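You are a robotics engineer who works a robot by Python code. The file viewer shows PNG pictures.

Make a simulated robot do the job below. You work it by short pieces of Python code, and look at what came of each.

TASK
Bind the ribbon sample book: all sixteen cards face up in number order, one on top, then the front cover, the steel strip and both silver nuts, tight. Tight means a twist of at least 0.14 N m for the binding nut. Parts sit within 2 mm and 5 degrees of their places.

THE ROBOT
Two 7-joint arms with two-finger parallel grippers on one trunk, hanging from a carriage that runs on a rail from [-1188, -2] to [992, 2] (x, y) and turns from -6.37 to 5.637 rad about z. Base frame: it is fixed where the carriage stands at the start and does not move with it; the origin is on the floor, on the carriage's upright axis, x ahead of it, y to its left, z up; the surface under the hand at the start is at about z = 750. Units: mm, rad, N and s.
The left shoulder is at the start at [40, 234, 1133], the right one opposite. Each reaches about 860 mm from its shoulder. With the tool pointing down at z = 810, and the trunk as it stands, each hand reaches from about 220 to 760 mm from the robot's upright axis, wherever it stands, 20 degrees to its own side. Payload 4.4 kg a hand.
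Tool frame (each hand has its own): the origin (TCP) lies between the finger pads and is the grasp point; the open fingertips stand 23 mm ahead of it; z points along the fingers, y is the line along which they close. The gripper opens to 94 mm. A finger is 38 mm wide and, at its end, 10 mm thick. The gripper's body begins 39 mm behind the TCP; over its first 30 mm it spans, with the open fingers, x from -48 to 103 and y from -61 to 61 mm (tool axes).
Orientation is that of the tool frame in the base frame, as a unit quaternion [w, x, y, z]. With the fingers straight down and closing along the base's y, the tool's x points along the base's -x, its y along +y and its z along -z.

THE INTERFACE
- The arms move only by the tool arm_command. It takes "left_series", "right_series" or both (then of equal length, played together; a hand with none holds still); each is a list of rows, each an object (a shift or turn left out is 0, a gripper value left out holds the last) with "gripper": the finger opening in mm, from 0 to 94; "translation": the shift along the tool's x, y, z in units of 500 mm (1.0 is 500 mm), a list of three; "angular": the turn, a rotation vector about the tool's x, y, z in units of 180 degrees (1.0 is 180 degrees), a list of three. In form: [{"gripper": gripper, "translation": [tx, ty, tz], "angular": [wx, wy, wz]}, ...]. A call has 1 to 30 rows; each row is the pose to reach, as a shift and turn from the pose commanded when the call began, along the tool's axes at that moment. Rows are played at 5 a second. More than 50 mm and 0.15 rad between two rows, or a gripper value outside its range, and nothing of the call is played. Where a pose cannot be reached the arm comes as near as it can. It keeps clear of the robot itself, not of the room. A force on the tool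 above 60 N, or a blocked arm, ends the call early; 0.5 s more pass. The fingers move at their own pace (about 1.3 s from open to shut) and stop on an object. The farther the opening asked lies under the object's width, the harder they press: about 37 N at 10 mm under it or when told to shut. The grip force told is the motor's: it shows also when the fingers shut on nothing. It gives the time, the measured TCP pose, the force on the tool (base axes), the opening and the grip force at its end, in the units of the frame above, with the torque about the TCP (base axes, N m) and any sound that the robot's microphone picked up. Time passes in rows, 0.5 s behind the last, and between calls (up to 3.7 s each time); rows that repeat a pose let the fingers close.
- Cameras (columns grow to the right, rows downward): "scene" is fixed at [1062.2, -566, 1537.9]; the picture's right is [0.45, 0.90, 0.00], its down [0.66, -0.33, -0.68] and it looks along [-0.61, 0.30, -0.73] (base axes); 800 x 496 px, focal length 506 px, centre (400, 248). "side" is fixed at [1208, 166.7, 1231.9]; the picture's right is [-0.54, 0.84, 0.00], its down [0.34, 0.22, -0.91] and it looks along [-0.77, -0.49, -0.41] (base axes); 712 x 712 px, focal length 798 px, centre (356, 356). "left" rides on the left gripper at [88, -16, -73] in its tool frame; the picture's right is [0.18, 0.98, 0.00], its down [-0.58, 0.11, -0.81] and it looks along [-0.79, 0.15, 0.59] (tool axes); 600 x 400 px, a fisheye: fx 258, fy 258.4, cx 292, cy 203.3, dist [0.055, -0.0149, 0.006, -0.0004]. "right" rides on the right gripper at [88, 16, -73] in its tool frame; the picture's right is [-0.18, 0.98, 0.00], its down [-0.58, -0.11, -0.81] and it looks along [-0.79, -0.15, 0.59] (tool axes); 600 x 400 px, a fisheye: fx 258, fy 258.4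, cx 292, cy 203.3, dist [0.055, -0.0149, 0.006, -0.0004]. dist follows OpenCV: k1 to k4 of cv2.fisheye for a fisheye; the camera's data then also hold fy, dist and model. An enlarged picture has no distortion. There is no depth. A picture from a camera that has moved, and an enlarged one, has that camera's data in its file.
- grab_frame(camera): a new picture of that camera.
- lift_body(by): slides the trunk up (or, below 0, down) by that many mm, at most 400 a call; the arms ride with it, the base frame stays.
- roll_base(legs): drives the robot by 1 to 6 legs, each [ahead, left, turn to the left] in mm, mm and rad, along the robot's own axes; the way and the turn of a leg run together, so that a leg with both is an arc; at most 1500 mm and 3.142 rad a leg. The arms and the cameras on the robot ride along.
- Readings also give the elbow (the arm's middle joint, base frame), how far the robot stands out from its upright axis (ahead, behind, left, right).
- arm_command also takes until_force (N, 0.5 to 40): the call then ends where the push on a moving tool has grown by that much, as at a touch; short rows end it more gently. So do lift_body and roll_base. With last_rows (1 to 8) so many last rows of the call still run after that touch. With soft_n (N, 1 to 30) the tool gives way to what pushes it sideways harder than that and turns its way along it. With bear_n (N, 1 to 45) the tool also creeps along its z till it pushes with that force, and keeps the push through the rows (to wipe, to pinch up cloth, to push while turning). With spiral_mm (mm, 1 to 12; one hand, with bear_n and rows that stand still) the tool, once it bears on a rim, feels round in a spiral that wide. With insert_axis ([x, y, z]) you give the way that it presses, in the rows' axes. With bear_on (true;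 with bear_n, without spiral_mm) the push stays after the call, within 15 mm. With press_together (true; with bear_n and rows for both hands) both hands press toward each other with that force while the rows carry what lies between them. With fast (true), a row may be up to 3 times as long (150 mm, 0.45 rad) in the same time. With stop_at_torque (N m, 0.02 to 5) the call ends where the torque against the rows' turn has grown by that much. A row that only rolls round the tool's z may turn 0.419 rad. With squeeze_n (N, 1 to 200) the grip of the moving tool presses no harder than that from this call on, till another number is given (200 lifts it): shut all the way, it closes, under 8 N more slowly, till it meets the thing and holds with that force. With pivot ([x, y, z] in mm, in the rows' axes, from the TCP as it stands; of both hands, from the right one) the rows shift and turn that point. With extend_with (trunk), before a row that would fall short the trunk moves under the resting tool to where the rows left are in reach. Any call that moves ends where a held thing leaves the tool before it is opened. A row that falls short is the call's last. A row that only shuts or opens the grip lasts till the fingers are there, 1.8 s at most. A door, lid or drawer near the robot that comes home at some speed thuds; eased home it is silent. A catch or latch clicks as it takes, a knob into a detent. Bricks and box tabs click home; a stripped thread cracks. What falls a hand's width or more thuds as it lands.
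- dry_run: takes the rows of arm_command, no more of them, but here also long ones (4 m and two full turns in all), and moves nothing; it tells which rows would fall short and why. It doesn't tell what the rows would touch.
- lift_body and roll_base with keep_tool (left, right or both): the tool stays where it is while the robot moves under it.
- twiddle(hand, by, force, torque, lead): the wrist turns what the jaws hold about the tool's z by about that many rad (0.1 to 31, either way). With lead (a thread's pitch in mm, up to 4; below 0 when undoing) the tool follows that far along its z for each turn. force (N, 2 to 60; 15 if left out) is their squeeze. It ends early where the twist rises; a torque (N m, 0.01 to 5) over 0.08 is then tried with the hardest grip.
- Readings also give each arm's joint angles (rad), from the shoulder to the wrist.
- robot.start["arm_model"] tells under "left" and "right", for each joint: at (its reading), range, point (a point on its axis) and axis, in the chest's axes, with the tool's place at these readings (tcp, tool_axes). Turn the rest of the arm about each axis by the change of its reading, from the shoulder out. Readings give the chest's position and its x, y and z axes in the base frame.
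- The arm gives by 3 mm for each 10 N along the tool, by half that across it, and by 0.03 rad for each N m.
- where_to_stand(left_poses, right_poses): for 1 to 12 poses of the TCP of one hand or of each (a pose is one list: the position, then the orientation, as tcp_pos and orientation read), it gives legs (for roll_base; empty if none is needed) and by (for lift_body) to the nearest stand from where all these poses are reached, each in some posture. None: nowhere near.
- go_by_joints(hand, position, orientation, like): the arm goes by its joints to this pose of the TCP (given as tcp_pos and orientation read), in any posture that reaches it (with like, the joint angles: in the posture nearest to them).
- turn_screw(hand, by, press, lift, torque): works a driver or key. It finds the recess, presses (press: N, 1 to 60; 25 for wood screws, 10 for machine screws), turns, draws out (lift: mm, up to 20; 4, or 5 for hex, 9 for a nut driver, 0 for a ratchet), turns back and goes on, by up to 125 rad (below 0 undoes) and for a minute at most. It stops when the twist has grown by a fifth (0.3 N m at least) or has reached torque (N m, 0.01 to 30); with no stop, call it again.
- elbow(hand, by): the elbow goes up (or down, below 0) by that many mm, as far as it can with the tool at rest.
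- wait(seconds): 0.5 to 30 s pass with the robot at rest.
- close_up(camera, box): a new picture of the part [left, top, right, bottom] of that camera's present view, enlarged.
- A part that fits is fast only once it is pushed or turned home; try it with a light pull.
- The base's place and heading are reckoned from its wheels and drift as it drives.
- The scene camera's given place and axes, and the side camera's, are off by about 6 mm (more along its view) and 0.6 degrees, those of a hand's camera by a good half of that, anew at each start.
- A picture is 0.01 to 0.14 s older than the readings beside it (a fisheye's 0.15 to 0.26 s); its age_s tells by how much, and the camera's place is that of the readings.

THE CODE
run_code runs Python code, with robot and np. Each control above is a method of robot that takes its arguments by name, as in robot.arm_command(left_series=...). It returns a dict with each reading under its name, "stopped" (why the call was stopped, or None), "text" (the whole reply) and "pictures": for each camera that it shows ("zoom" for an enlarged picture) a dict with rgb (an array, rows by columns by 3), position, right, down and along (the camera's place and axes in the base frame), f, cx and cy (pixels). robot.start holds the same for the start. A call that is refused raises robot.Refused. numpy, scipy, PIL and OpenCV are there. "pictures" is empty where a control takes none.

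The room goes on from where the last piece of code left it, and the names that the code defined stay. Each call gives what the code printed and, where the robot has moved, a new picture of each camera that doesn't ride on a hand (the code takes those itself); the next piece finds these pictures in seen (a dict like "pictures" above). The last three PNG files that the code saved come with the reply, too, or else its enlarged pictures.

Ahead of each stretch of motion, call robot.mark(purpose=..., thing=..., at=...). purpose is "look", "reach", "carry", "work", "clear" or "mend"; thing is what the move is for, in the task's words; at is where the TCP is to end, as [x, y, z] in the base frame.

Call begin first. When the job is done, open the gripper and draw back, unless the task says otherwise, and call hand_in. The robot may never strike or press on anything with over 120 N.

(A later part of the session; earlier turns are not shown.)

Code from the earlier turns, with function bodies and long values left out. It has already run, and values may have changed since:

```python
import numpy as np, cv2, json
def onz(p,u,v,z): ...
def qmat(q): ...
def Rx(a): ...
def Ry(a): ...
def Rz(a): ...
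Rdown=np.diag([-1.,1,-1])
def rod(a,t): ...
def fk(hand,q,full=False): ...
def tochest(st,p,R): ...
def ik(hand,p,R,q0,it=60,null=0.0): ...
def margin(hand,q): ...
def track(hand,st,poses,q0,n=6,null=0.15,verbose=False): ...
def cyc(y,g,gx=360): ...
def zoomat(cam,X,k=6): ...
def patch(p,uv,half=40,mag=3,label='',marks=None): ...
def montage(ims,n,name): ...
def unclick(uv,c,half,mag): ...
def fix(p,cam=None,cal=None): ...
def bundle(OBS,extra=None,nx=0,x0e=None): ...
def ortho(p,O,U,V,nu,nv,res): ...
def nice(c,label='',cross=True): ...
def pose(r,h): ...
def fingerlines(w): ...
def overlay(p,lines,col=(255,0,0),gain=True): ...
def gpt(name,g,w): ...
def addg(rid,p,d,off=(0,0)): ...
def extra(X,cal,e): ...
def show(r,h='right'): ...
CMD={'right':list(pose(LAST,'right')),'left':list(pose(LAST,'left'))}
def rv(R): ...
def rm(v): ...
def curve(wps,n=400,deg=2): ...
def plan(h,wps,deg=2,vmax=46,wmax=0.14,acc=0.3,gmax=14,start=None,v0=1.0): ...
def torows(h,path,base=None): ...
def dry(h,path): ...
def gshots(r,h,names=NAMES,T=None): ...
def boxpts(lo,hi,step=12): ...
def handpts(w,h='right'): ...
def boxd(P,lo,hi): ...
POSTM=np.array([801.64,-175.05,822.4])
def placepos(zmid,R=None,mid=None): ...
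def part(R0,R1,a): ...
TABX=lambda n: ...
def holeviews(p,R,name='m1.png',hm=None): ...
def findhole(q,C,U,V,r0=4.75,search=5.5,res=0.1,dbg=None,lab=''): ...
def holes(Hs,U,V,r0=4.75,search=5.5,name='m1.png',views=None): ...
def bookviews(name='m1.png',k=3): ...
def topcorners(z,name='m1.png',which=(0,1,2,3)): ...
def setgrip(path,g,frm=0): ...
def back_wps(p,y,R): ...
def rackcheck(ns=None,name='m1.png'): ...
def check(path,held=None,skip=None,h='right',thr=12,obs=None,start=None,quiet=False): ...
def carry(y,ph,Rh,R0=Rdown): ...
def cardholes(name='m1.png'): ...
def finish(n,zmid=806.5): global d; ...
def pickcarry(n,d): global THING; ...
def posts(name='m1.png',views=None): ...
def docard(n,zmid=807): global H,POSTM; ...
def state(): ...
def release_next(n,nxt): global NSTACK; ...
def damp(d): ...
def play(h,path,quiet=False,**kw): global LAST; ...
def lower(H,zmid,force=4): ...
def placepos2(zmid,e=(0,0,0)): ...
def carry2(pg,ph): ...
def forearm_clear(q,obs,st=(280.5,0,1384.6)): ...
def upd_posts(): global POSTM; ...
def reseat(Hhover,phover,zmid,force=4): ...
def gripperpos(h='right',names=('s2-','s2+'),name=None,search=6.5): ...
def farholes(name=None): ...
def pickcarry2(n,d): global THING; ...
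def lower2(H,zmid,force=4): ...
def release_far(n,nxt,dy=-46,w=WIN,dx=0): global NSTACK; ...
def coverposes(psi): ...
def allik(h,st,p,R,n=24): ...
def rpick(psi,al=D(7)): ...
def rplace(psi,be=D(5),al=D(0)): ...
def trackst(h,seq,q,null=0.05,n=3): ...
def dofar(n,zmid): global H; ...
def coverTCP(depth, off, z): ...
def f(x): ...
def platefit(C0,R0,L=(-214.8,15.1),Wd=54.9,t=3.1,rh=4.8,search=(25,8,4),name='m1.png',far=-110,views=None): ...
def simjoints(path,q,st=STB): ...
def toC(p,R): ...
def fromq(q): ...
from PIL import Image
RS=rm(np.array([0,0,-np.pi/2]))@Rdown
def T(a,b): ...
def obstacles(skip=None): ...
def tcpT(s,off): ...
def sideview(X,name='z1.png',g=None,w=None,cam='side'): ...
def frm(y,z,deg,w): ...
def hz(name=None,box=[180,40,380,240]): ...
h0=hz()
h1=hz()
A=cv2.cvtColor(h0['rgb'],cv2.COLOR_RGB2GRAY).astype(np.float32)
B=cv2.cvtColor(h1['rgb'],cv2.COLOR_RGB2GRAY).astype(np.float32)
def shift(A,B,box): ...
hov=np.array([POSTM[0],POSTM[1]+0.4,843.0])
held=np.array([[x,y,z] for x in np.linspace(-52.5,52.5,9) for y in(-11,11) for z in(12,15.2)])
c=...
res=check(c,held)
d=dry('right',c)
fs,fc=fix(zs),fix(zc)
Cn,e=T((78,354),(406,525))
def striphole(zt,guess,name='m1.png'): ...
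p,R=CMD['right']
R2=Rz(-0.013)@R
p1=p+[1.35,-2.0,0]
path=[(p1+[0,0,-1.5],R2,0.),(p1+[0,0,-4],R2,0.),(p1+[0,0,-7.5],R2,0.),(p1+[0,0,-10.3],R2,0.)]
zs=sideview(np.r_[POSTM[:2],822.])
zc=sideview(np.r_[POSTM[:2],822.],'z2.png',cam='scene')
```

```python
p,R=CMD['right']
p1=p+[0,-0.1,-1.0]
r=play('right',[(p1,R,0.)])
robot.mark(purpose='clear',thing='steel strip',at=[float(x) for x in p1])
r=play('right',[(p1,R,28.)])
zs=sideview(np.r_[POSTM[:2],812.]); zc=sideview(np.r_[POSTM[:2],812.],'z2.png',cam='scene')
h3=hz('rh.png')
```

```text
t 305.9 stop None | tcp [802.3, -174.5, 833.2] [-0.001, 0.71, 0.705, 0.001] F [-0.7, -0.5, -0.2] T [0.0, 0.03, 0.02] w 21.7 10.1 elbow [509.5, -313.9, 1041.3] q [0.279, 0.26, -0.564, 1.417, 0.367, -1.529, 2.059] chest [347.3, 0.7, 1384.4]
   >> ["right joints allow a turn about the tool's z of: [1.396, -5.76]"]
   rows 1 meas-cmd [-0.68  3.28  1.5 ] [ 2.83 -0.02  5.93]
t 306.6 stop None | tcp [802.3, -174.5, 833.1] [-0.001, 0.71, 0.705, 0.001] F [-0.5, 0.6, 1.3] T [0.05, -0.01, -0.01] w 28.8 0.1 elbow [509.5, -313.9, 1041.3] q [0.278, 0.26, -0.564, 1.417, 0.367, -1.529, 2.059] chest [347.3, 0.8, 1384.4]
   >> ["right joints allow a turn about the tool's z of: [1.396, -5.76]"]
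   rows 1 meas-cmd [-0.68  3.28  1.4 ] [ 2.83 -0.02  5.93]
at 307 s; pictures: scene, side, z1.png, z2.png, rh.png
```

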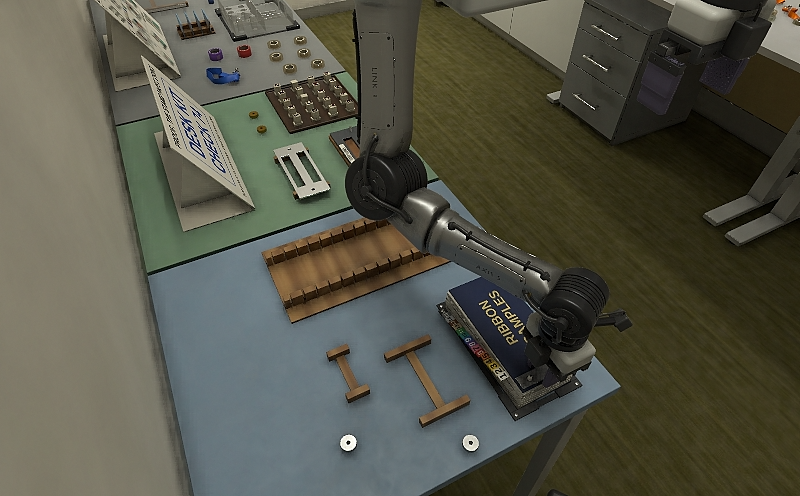

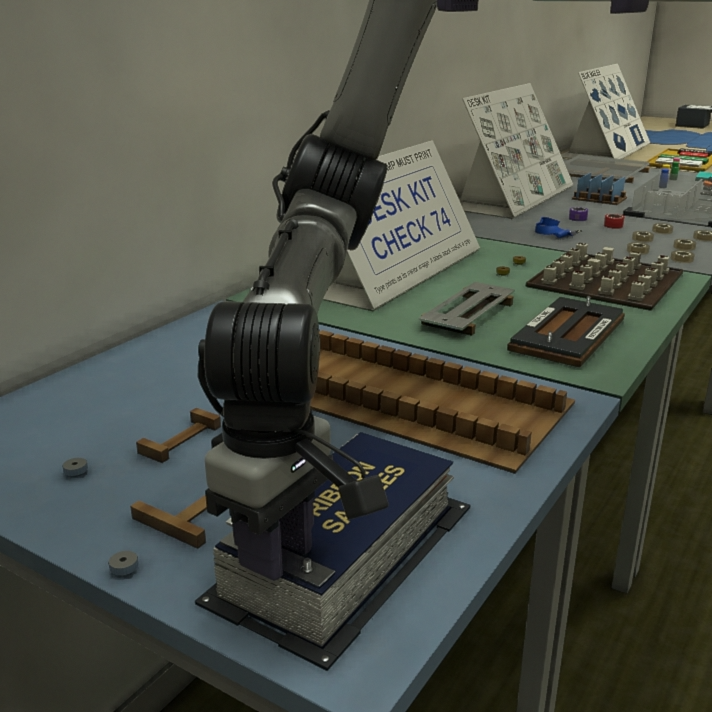

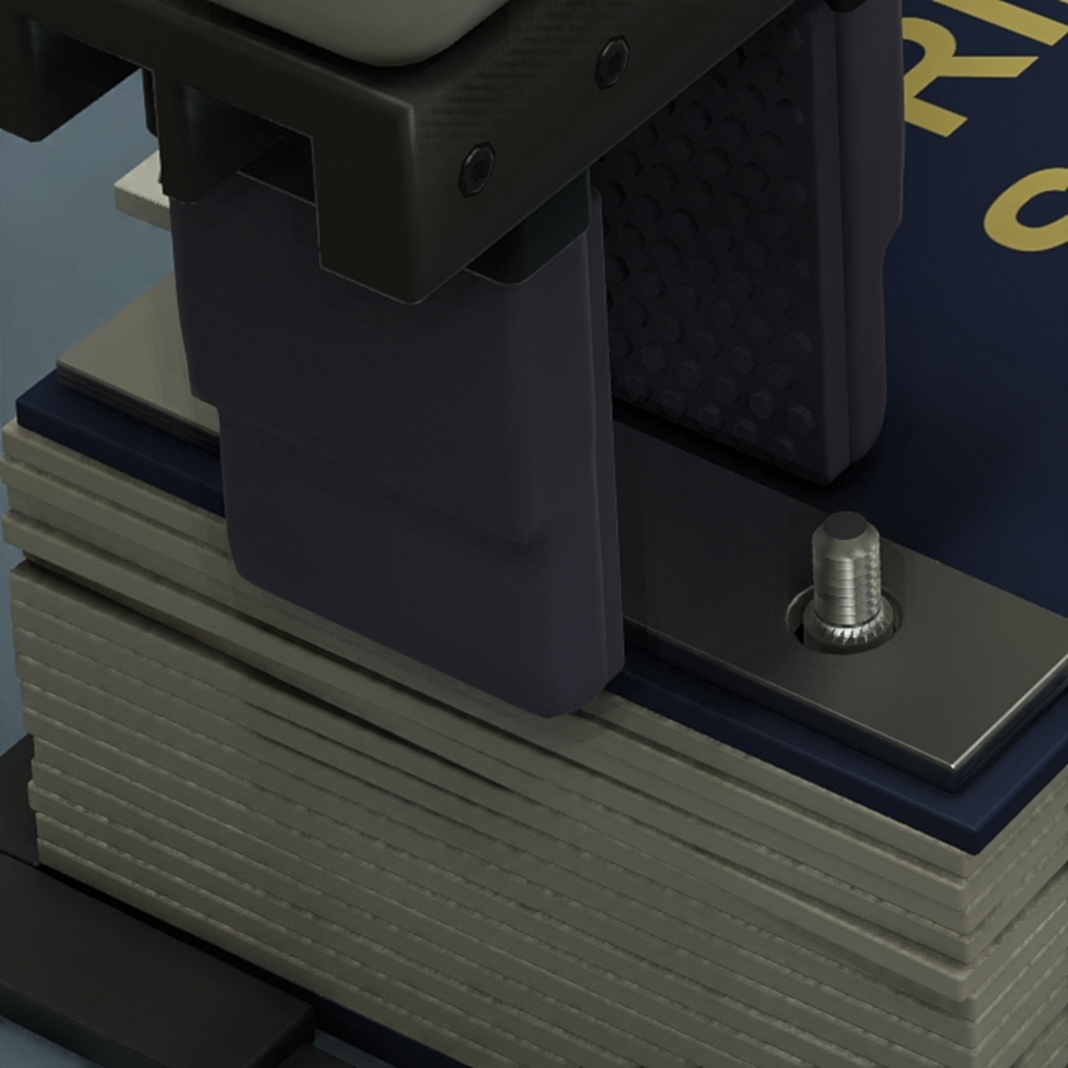

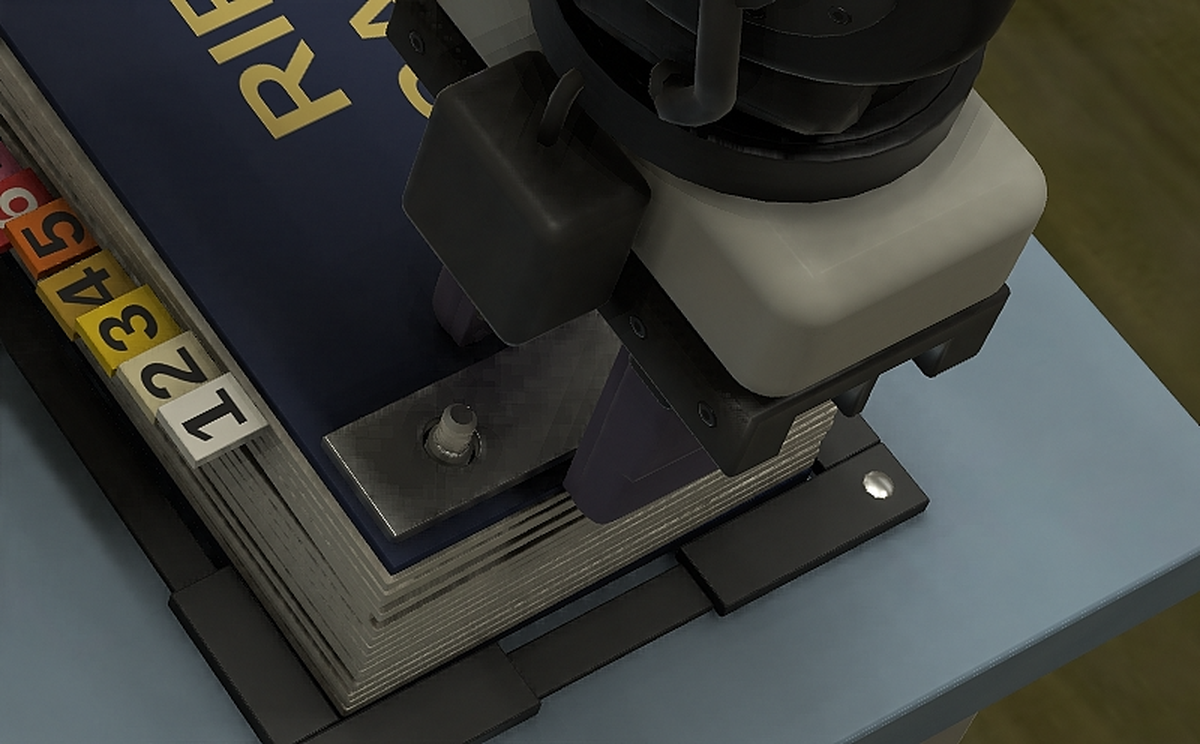

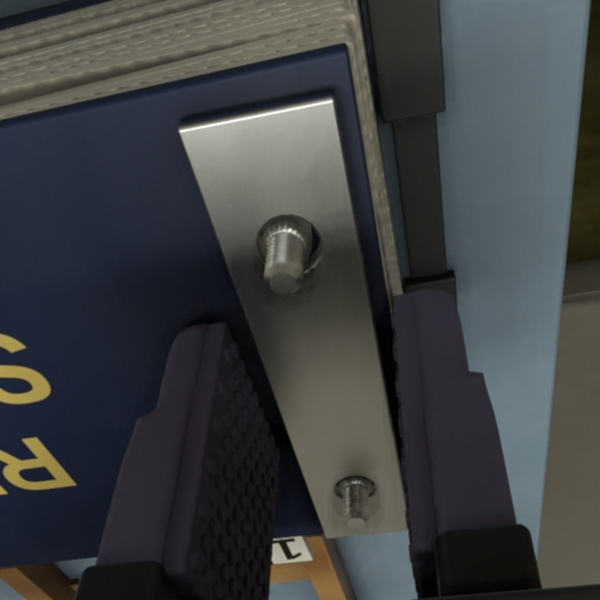

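```python
def stackviews(name='sv.png'):
    a_=zoomat('side',np.array([625,-120,782.]),6); b_=zoomat('scene',np.array([625,-235,782.]),6)
    A=nice(a_['rgb'],'side far +y') if False else a_['rgb']; 
    g=lambda im:np.clip(255*(im/255.)**0.6,0,255).astype(np.uint8)
    B=cv2.resize(g(b_['rgb'])[:,150:650],(718,712),interpolation=cv2.INTER_CUBIC)
    Image.fromarray(np.hstack([g(A),B])).save(name); return a_,b_
SV0=stackviews()
topcorners(808.9,'m1.png',which=(0,1))
_ob7=obstacles
def obstacles(skip=None):
    o=_ob7(skip); o['strip']=([790.5,-228,808],[812.7,-124,812]); o['jig']=([575,-243,750],[832,-108,754.3]); return o
p,R=CMD['right']
sp=np.array([845,-176.1,780.0])
a=plan('right',[(p+[0,0,22],RS,30.,0.5),(p+[22,0,32],rm(np.array([0,0,-1.1]))@Rdown,45.),(np.array([851,-176.1,850.]),Rdown,70.),(np.array([847,-176.1,812.]),Rdown,70.,0.7),(sp,Rdown,70.,0.3)])
res=check(a); print(dry('right',a))
print([(np.round(x[0]).tolist(),round(x[2])) for x in a])
print(check([(sp+[-9.8,0,-1],Rdown,70.)],start=(sp,Rdown,70.)))
```

```text
rows 17 reach 562..639 {('fing', 'stack'): (2.6, 0), ('fing', 'post1'): (9.3, 11), ('fing', 'strip'): (1.7, 0), ('fing', 'jig'): (2.7, 16), ('fing', 'table'): (6.0, 16), ('body', 'post1'): (11.4, 16), ('body', 'post2'): (11.4, 16), ('body', 'strip'): (8.2, 16), ('body', 'stack'): (10.3, 16)}
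every row is in reach
[([803.0, -178.0, 840.0], 29), ([806.0, -178.0, 850.0], 32), ([810.0, -178.0, 856.0], 35), ([815.0, -178.0, 859.0], 38), ([819.0, -178.0, 860.0], 41), ([823.0, -178.0, 861.0], 45), ([827.0, -178.0, 861.0], 48), ([831.0, -177.0, 860.0], 51), ([834.0, -177.0, 859.0], 54), ([838.0, -177.0, 857.0], 57), ([841.0, -177.0, 855.0], 60), ([844.0, -177.0, 852.0], 63), ([847.0, -176.0, 848.0], 66), ([849.0, -176.0, 839.0], 69), ([847.0, -176.0, 809.0], 70), ([846.0, -176.0, 788.0], 70), ([845.0, -176.0, 780.0], 70)]
  rows 1 reach 632..632 {('fing', 'table'): (5.0, 0), ('fing', 'stack'): (-0.8, 0), ('fing', 'strip'): (3.5, 0), ('fing', 'jig'): (1.7, 0), ('body', 'stack'): (9.3, 0), ('body', 'post1'): (1.6, 0), ('body', 'post2'): (1.9, 0), ('body', 'strip'): (6.0, 0), ('fing', 'post1'): (10.6, 0), ('fing', 'post2'): (10.6, 0)}
{('fing', 'table'): (5.0, 0), ('fing', 'stack'): (-0.8, 0), ('fing', 'strip'): (3.5, 0), ('fing', 'jig'): (1.7, 0), ('body', 'stack'): (9.3, 0), ('body', 'post1'): (1.6, 0), ('body', 'post2'): (1.9, 0), ('body', 'strip'): (6.0, 0), ('fing', 'post1'): (10.6, 0), ('fing', 'post2'): (10.6, 0)}
at 307 s; pictures: scene, side, sv.png, m1.png
```

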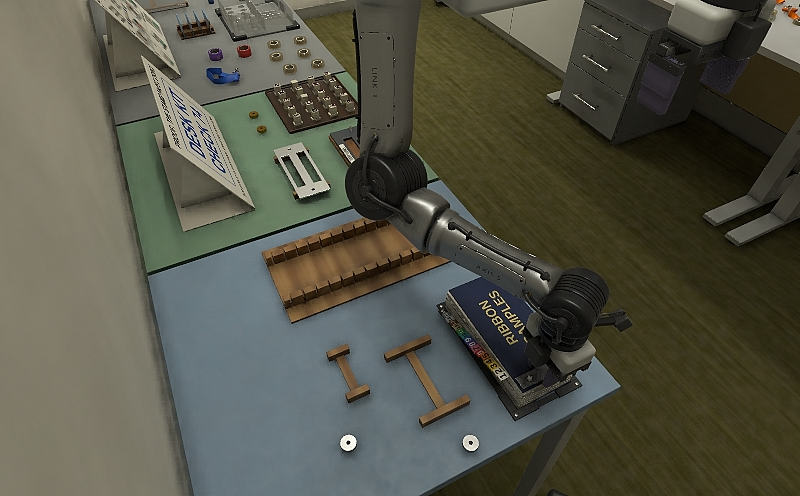

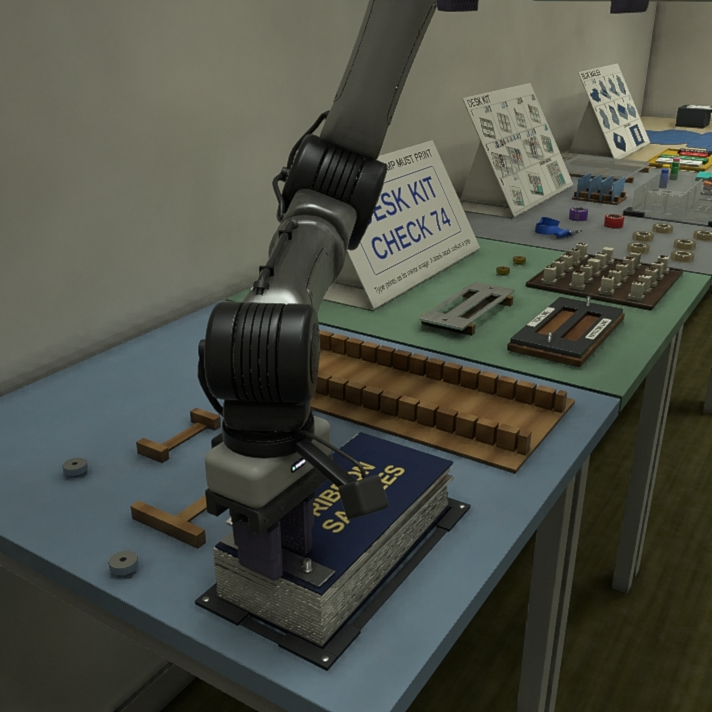

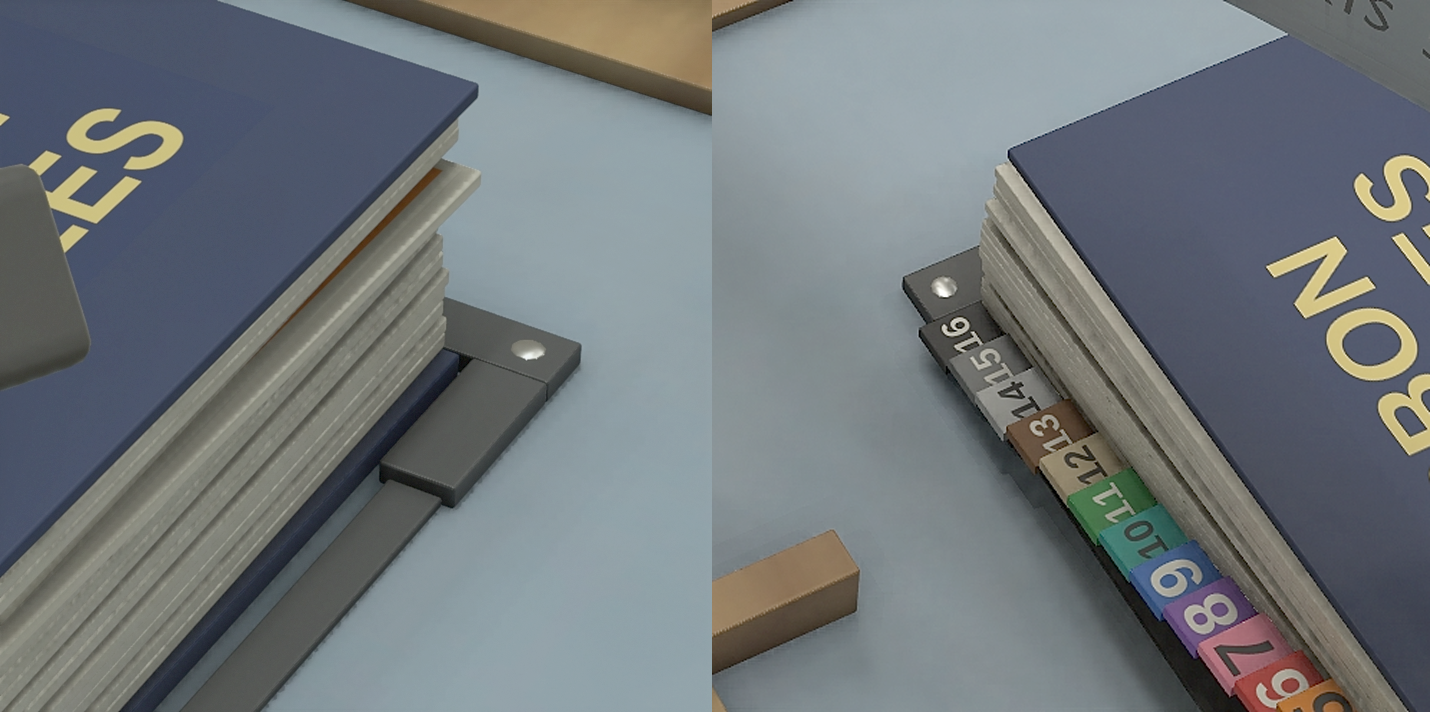

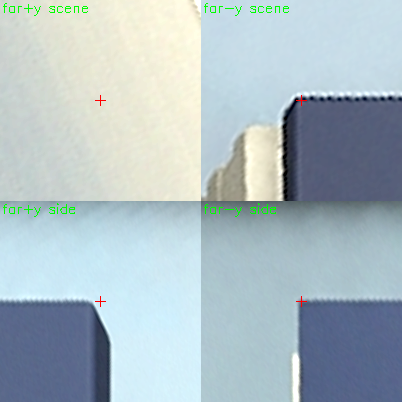

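```python
sp=np.array([844,-176.6,783.0])
a=plan('right',[(p+[0,0,22],RS,30.,0.5),(p+[22,0,32],rm(np.array([0,0,-1.1]))@Rdown,45.),(np.array([851,-176.6,850.]),Rdown,70.),(np.array([847,-176.6,812.]),Rdown,70.,0.7),(sp,Rdown,70.,0.3)])
res=check(a); d=dry('right',a); print(d)
if 'every row is in reach' in d and all(v[0]>1 for v in res.values()):
    robot.mark(purpose='reach',thing='cards',at=[float(x) for x in sp])
    r=play('right',a)
    g=gripperpos(names=('s1-','s2-','s2+'),name=None)
    zs=sideview([825,-176,785]); zc=sideview([825,-176,785],'z2.png',cam='scene')
    r2=robot.grab_frame(camera='right'); Image.fromarray(r2['pictures']['right']['rgb']).resize((1200,800)).save('rh.png')
```

```text
rows 17 reach 562..636 {('fing', 'stack'): (2.6, 0), ('fing', 'post1'): (9.3, 11), ('fing', 'strip'): (1.7, 0), ('fing', 'jig'): (5.7, 16), ('body', 'post1'): (10.4, 16), ('body', 'post2'): (10.4, 16), ('fing', 'table'): (9.0, 16), ('body', 'strip'): (10.5, 16)}
every row is in reach
t 310.4 stop None | tcp [842.5, -172.0, 783.9] [0.0, -0.002, 1.0, -0.002] F [-0.6, -0.5, 0.2] T [0.0, 0.01, 0.0] w 69.5 0.0 elbow [586.3, -328.4, 1079.3] q [0.538, 0.309, -0.976, 1.059, 0.648, -1.225, 0.599] chest [347.2, 0.7, 1384.8]
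   >> ["right joints allow a turn about the tool's z of: [2.967, -3.84]"]
   rows 17 meas-cmd [-1.5  4.6  0.9] [-4. -0.  4.]
  hole [ 870.96 -190.62  828.29] gap 2.92 [2.22 0.27 2.07 0.32]
  hole [ 870.58 -212.56  834.8 ] gap 1.69 [2.38 0.19 1.88 0.12]
  hole [ 869.54 -133.91  833.98] gap 0.82 [2.22 0.23 2.23 0.16]
  hand true-cmd [-0.21  4.7   0.96] each [ 0.39  7.36 -3.11  0.01  3.28  3.4  -1.02  3.45  2.59]
at 310 s; pictures: scene, side, z1.png, z2.png, rh.png
```

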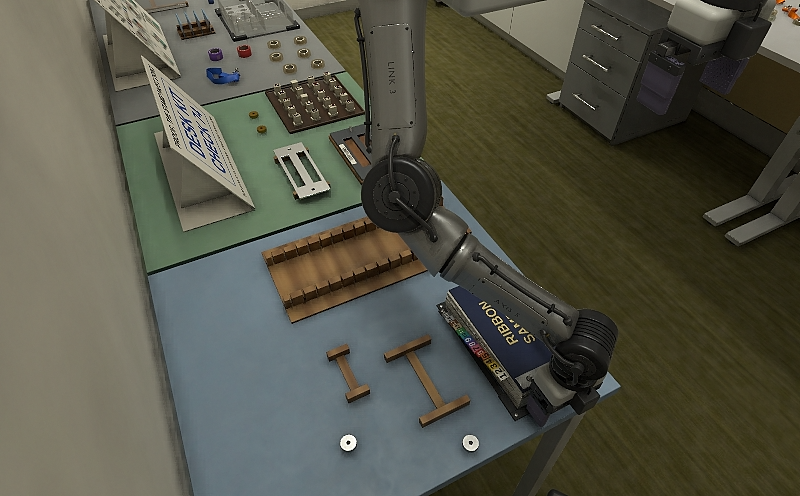

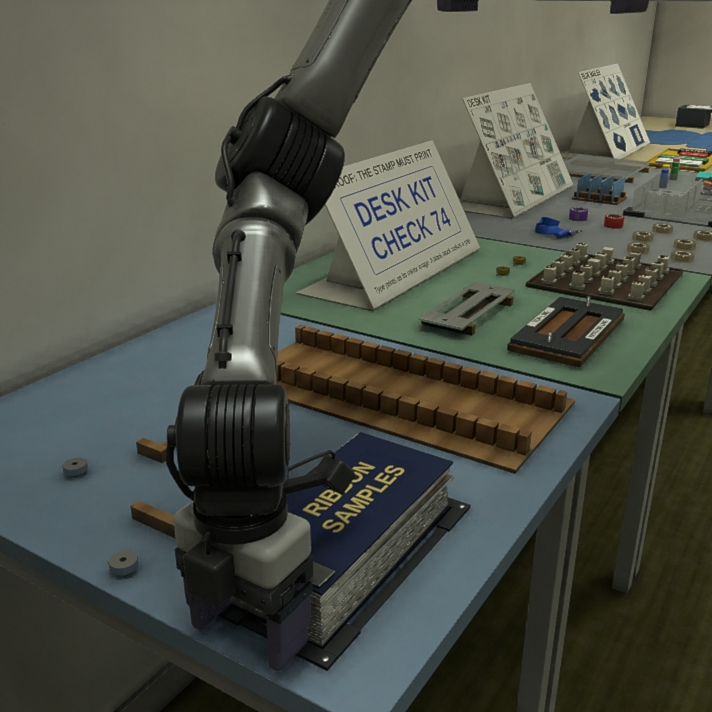

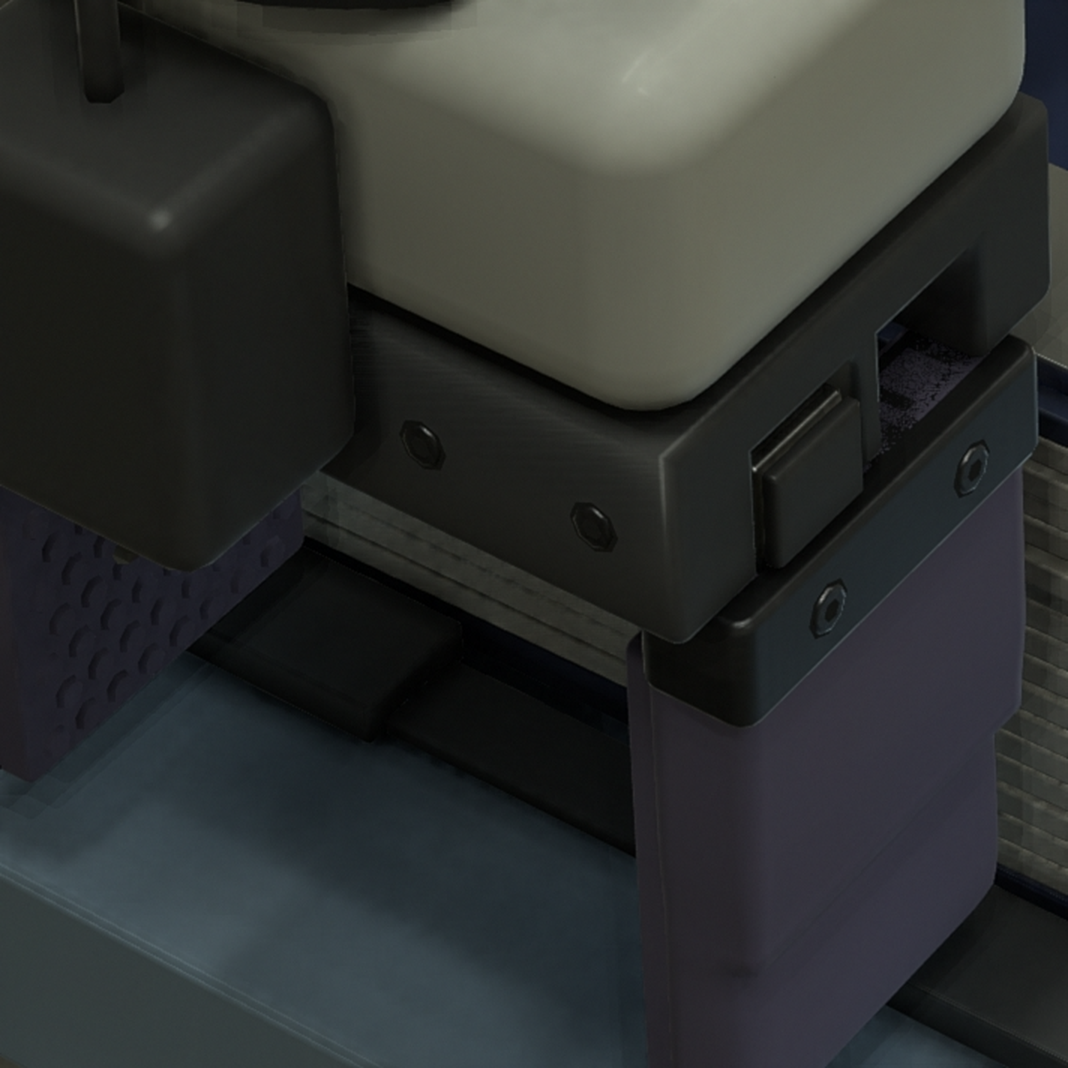

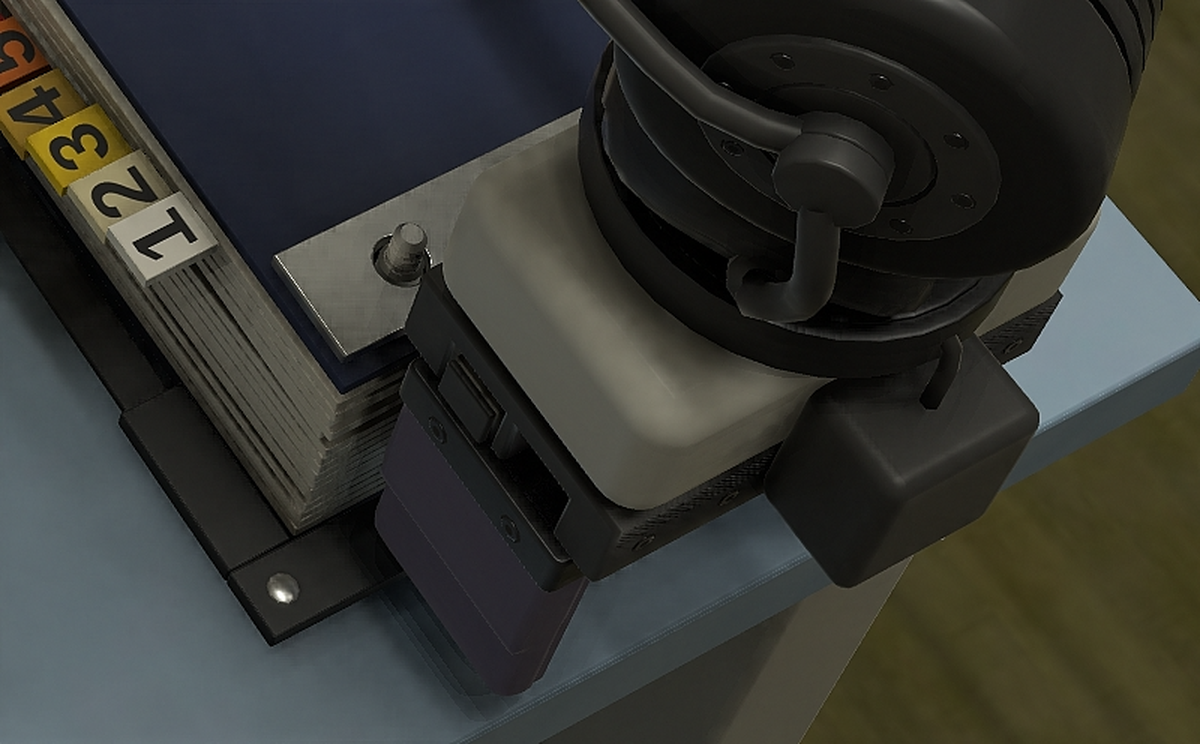

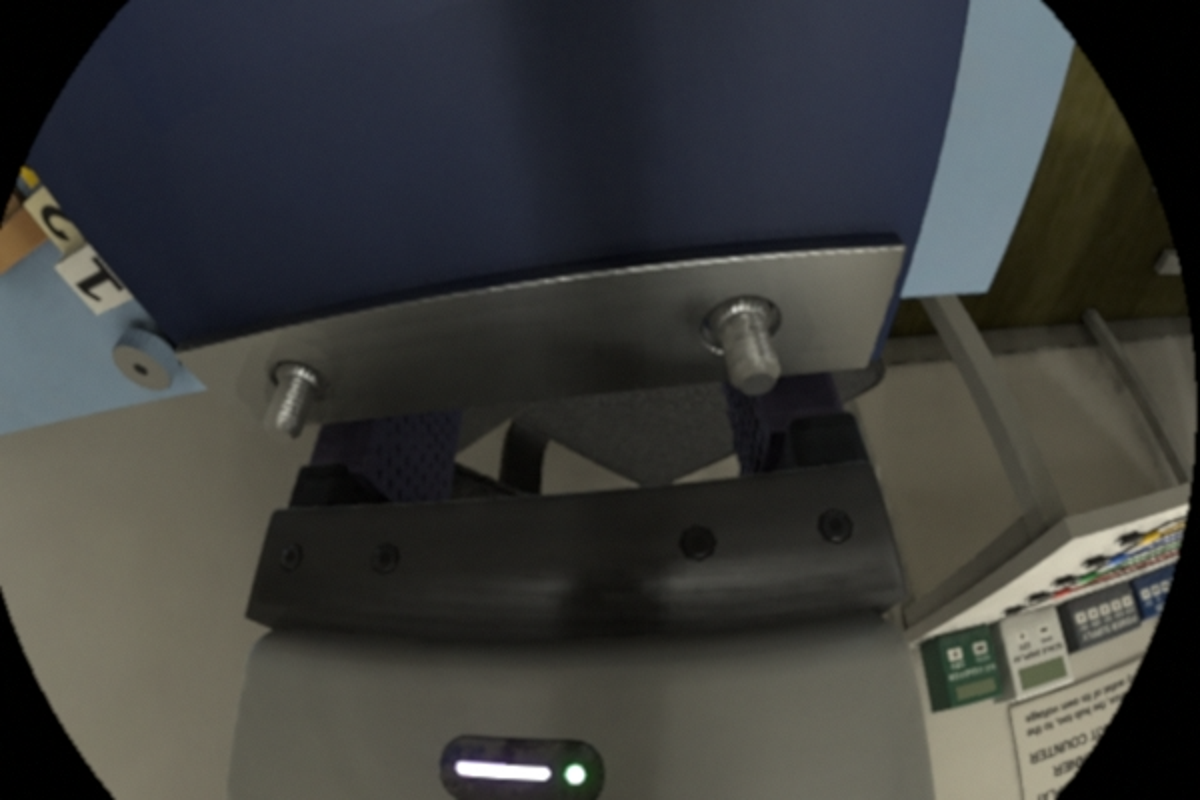

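```python
p,R=CMD['right']
RP=Rz(-0.008)@rm(np.array([0,0.035,0]))@Rdown
s0=np.array([840.5,-178.8,777.9])
robot.mark(purpose='work',thing='cards',at=[835.0,-176.0,778.5])
path=[((p+s0)/2,part(R,RP,0.5),70.),(s0,RP,70.)]+[(s0+[-k,0,0],RP,70.) for k in(1.5,3,4,5,6,7,8,9,10)]
r=play('right',path,until_force=15)
print(CMD['right'][0])
SV1=stackviews()
zs=sideview([815,-135,780]); zc=sideview([815,-215,785],'z2.png',cam='scene')
```

```text
t 312.9 stop None | tcp [835.6, -173.8, 780.3] [-0.013, -0.001, 1.0, 0.002] F [11.0, 0.8, -3.5] T [0.2, -0.11, 0.3] w 69.4 0.1 elbow [582.0, -324.8, 1076.7] q [0.525, 0.312, -0.97, 1.059, 0.665, -1.236, 0.588] chest [348.7, 0.9, 1383.9]
   >> ["right joints allow a turn about the tool's z of: [2.967, -3.84]"]
   rows 11 meas-cmd [5.1 5.  2.4] [ 4.   -9.02  9.93]
[ 830.5 -178.8  777.9]
at 313 s; pictures: scene, side, sv.png, z1.png, z2.png
```

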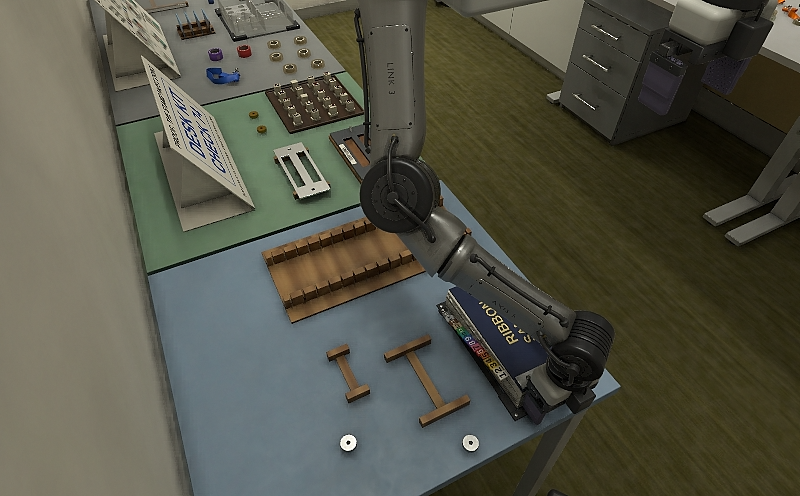

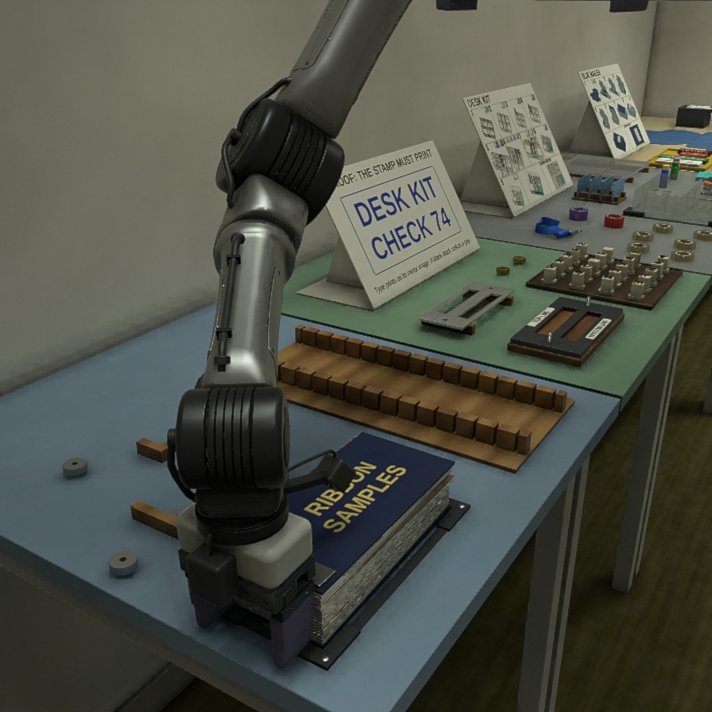

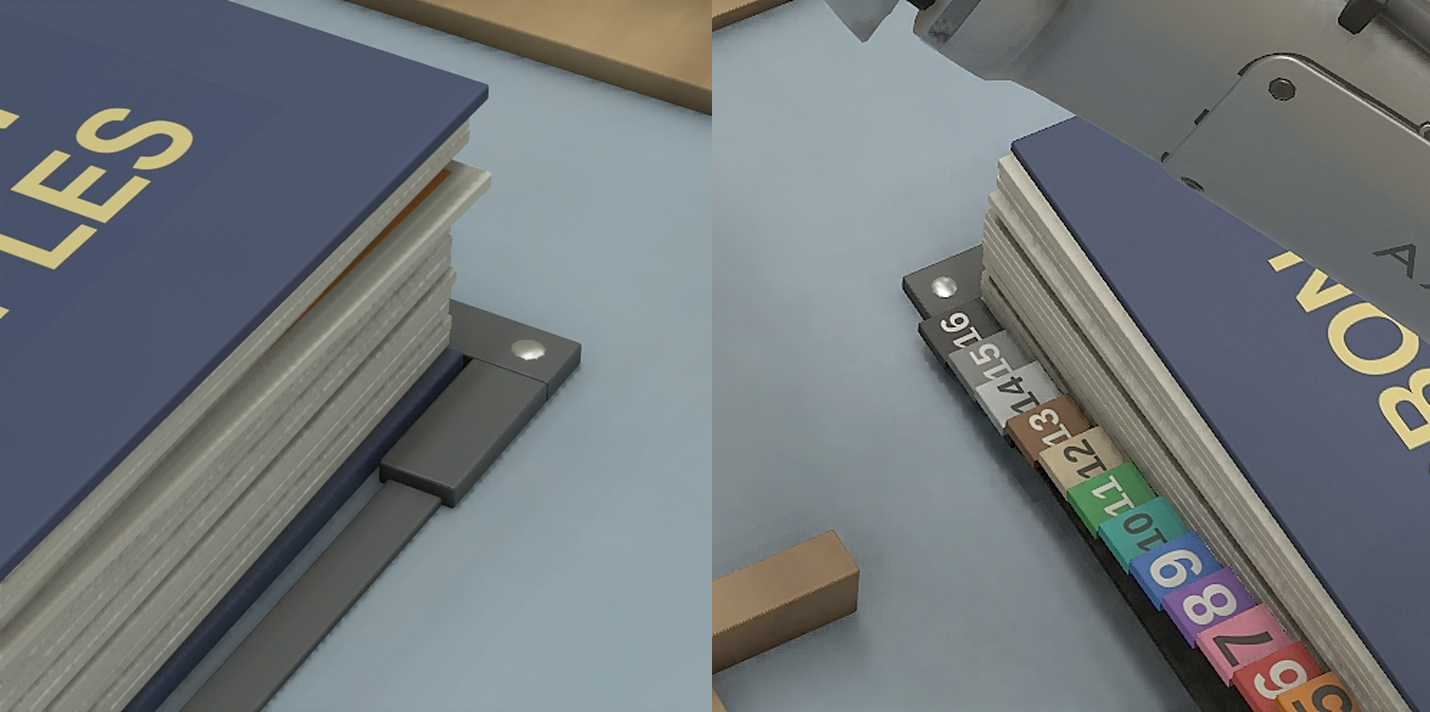

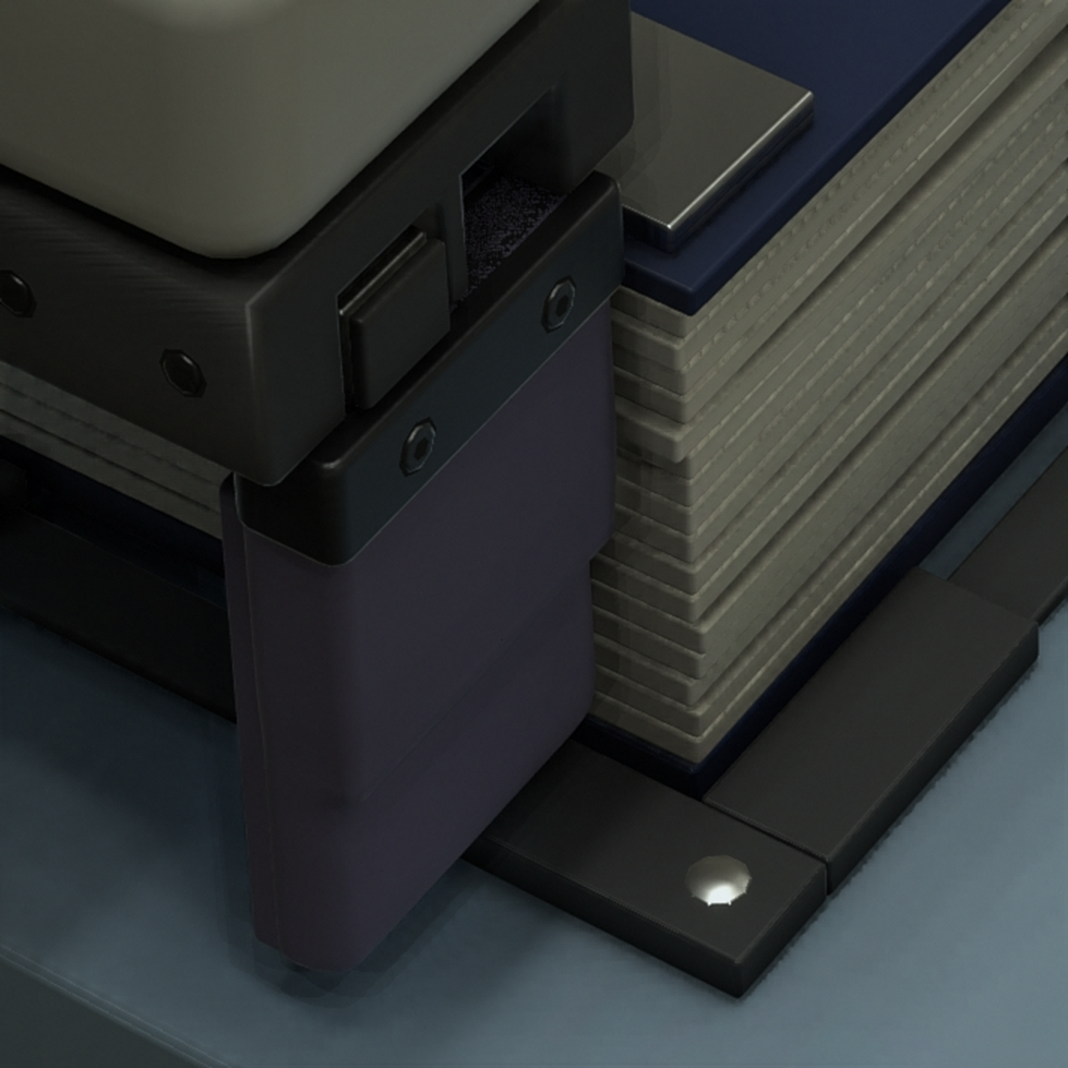

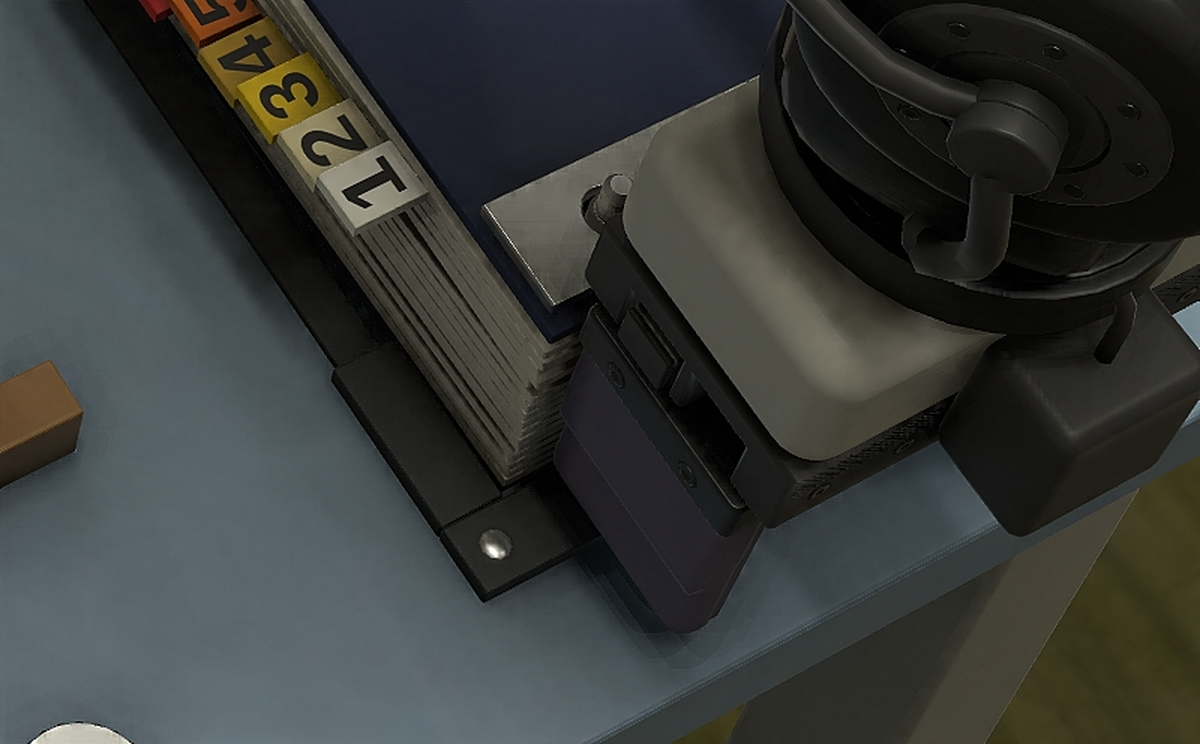

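```python
p,R=CMD['right']
RP2=Rz(-0.018)@rm(np.array([0,0.04,0]))@Rdown
path=[(p+[-k,0,-0.25*k],part(R,RP2,k/6),70.) for k in range(1,7)]
r=play('right',path,until_force=17)
print(CMD['right'][0])
SV2=stackviews()
zs=sideview([815,-135,780]); zc=sideview([815,-215,785],'z2.png',cam='scene')
```

```text
t 314.4 stop None | tcp [835.2, -174.8, 782.3] [-0.012, 0.0, 1.0, 0.003] F [19.2, 0.3, -3.0] T [0.0, -0.12, 0.28] w 69.5 0.4 elbow [580.1, -328.9, 1077.0] q [0.517, 0.319, -0.969, 1.077, 0.661, -1.241, 0.595] chest [350.1, 0.9, 1384.6]
   >> ["right joints allow a turn about the tool's z of: [2.967, -3.84]"]
   rows 6 meas-cmd [10.7  4.   5.9] [  5.85 -16.05  17.88]
[ 824.5 -178.8  776.4]
at 314 s; pictures: scene, side, sv.png, z1.png, z2.png
```

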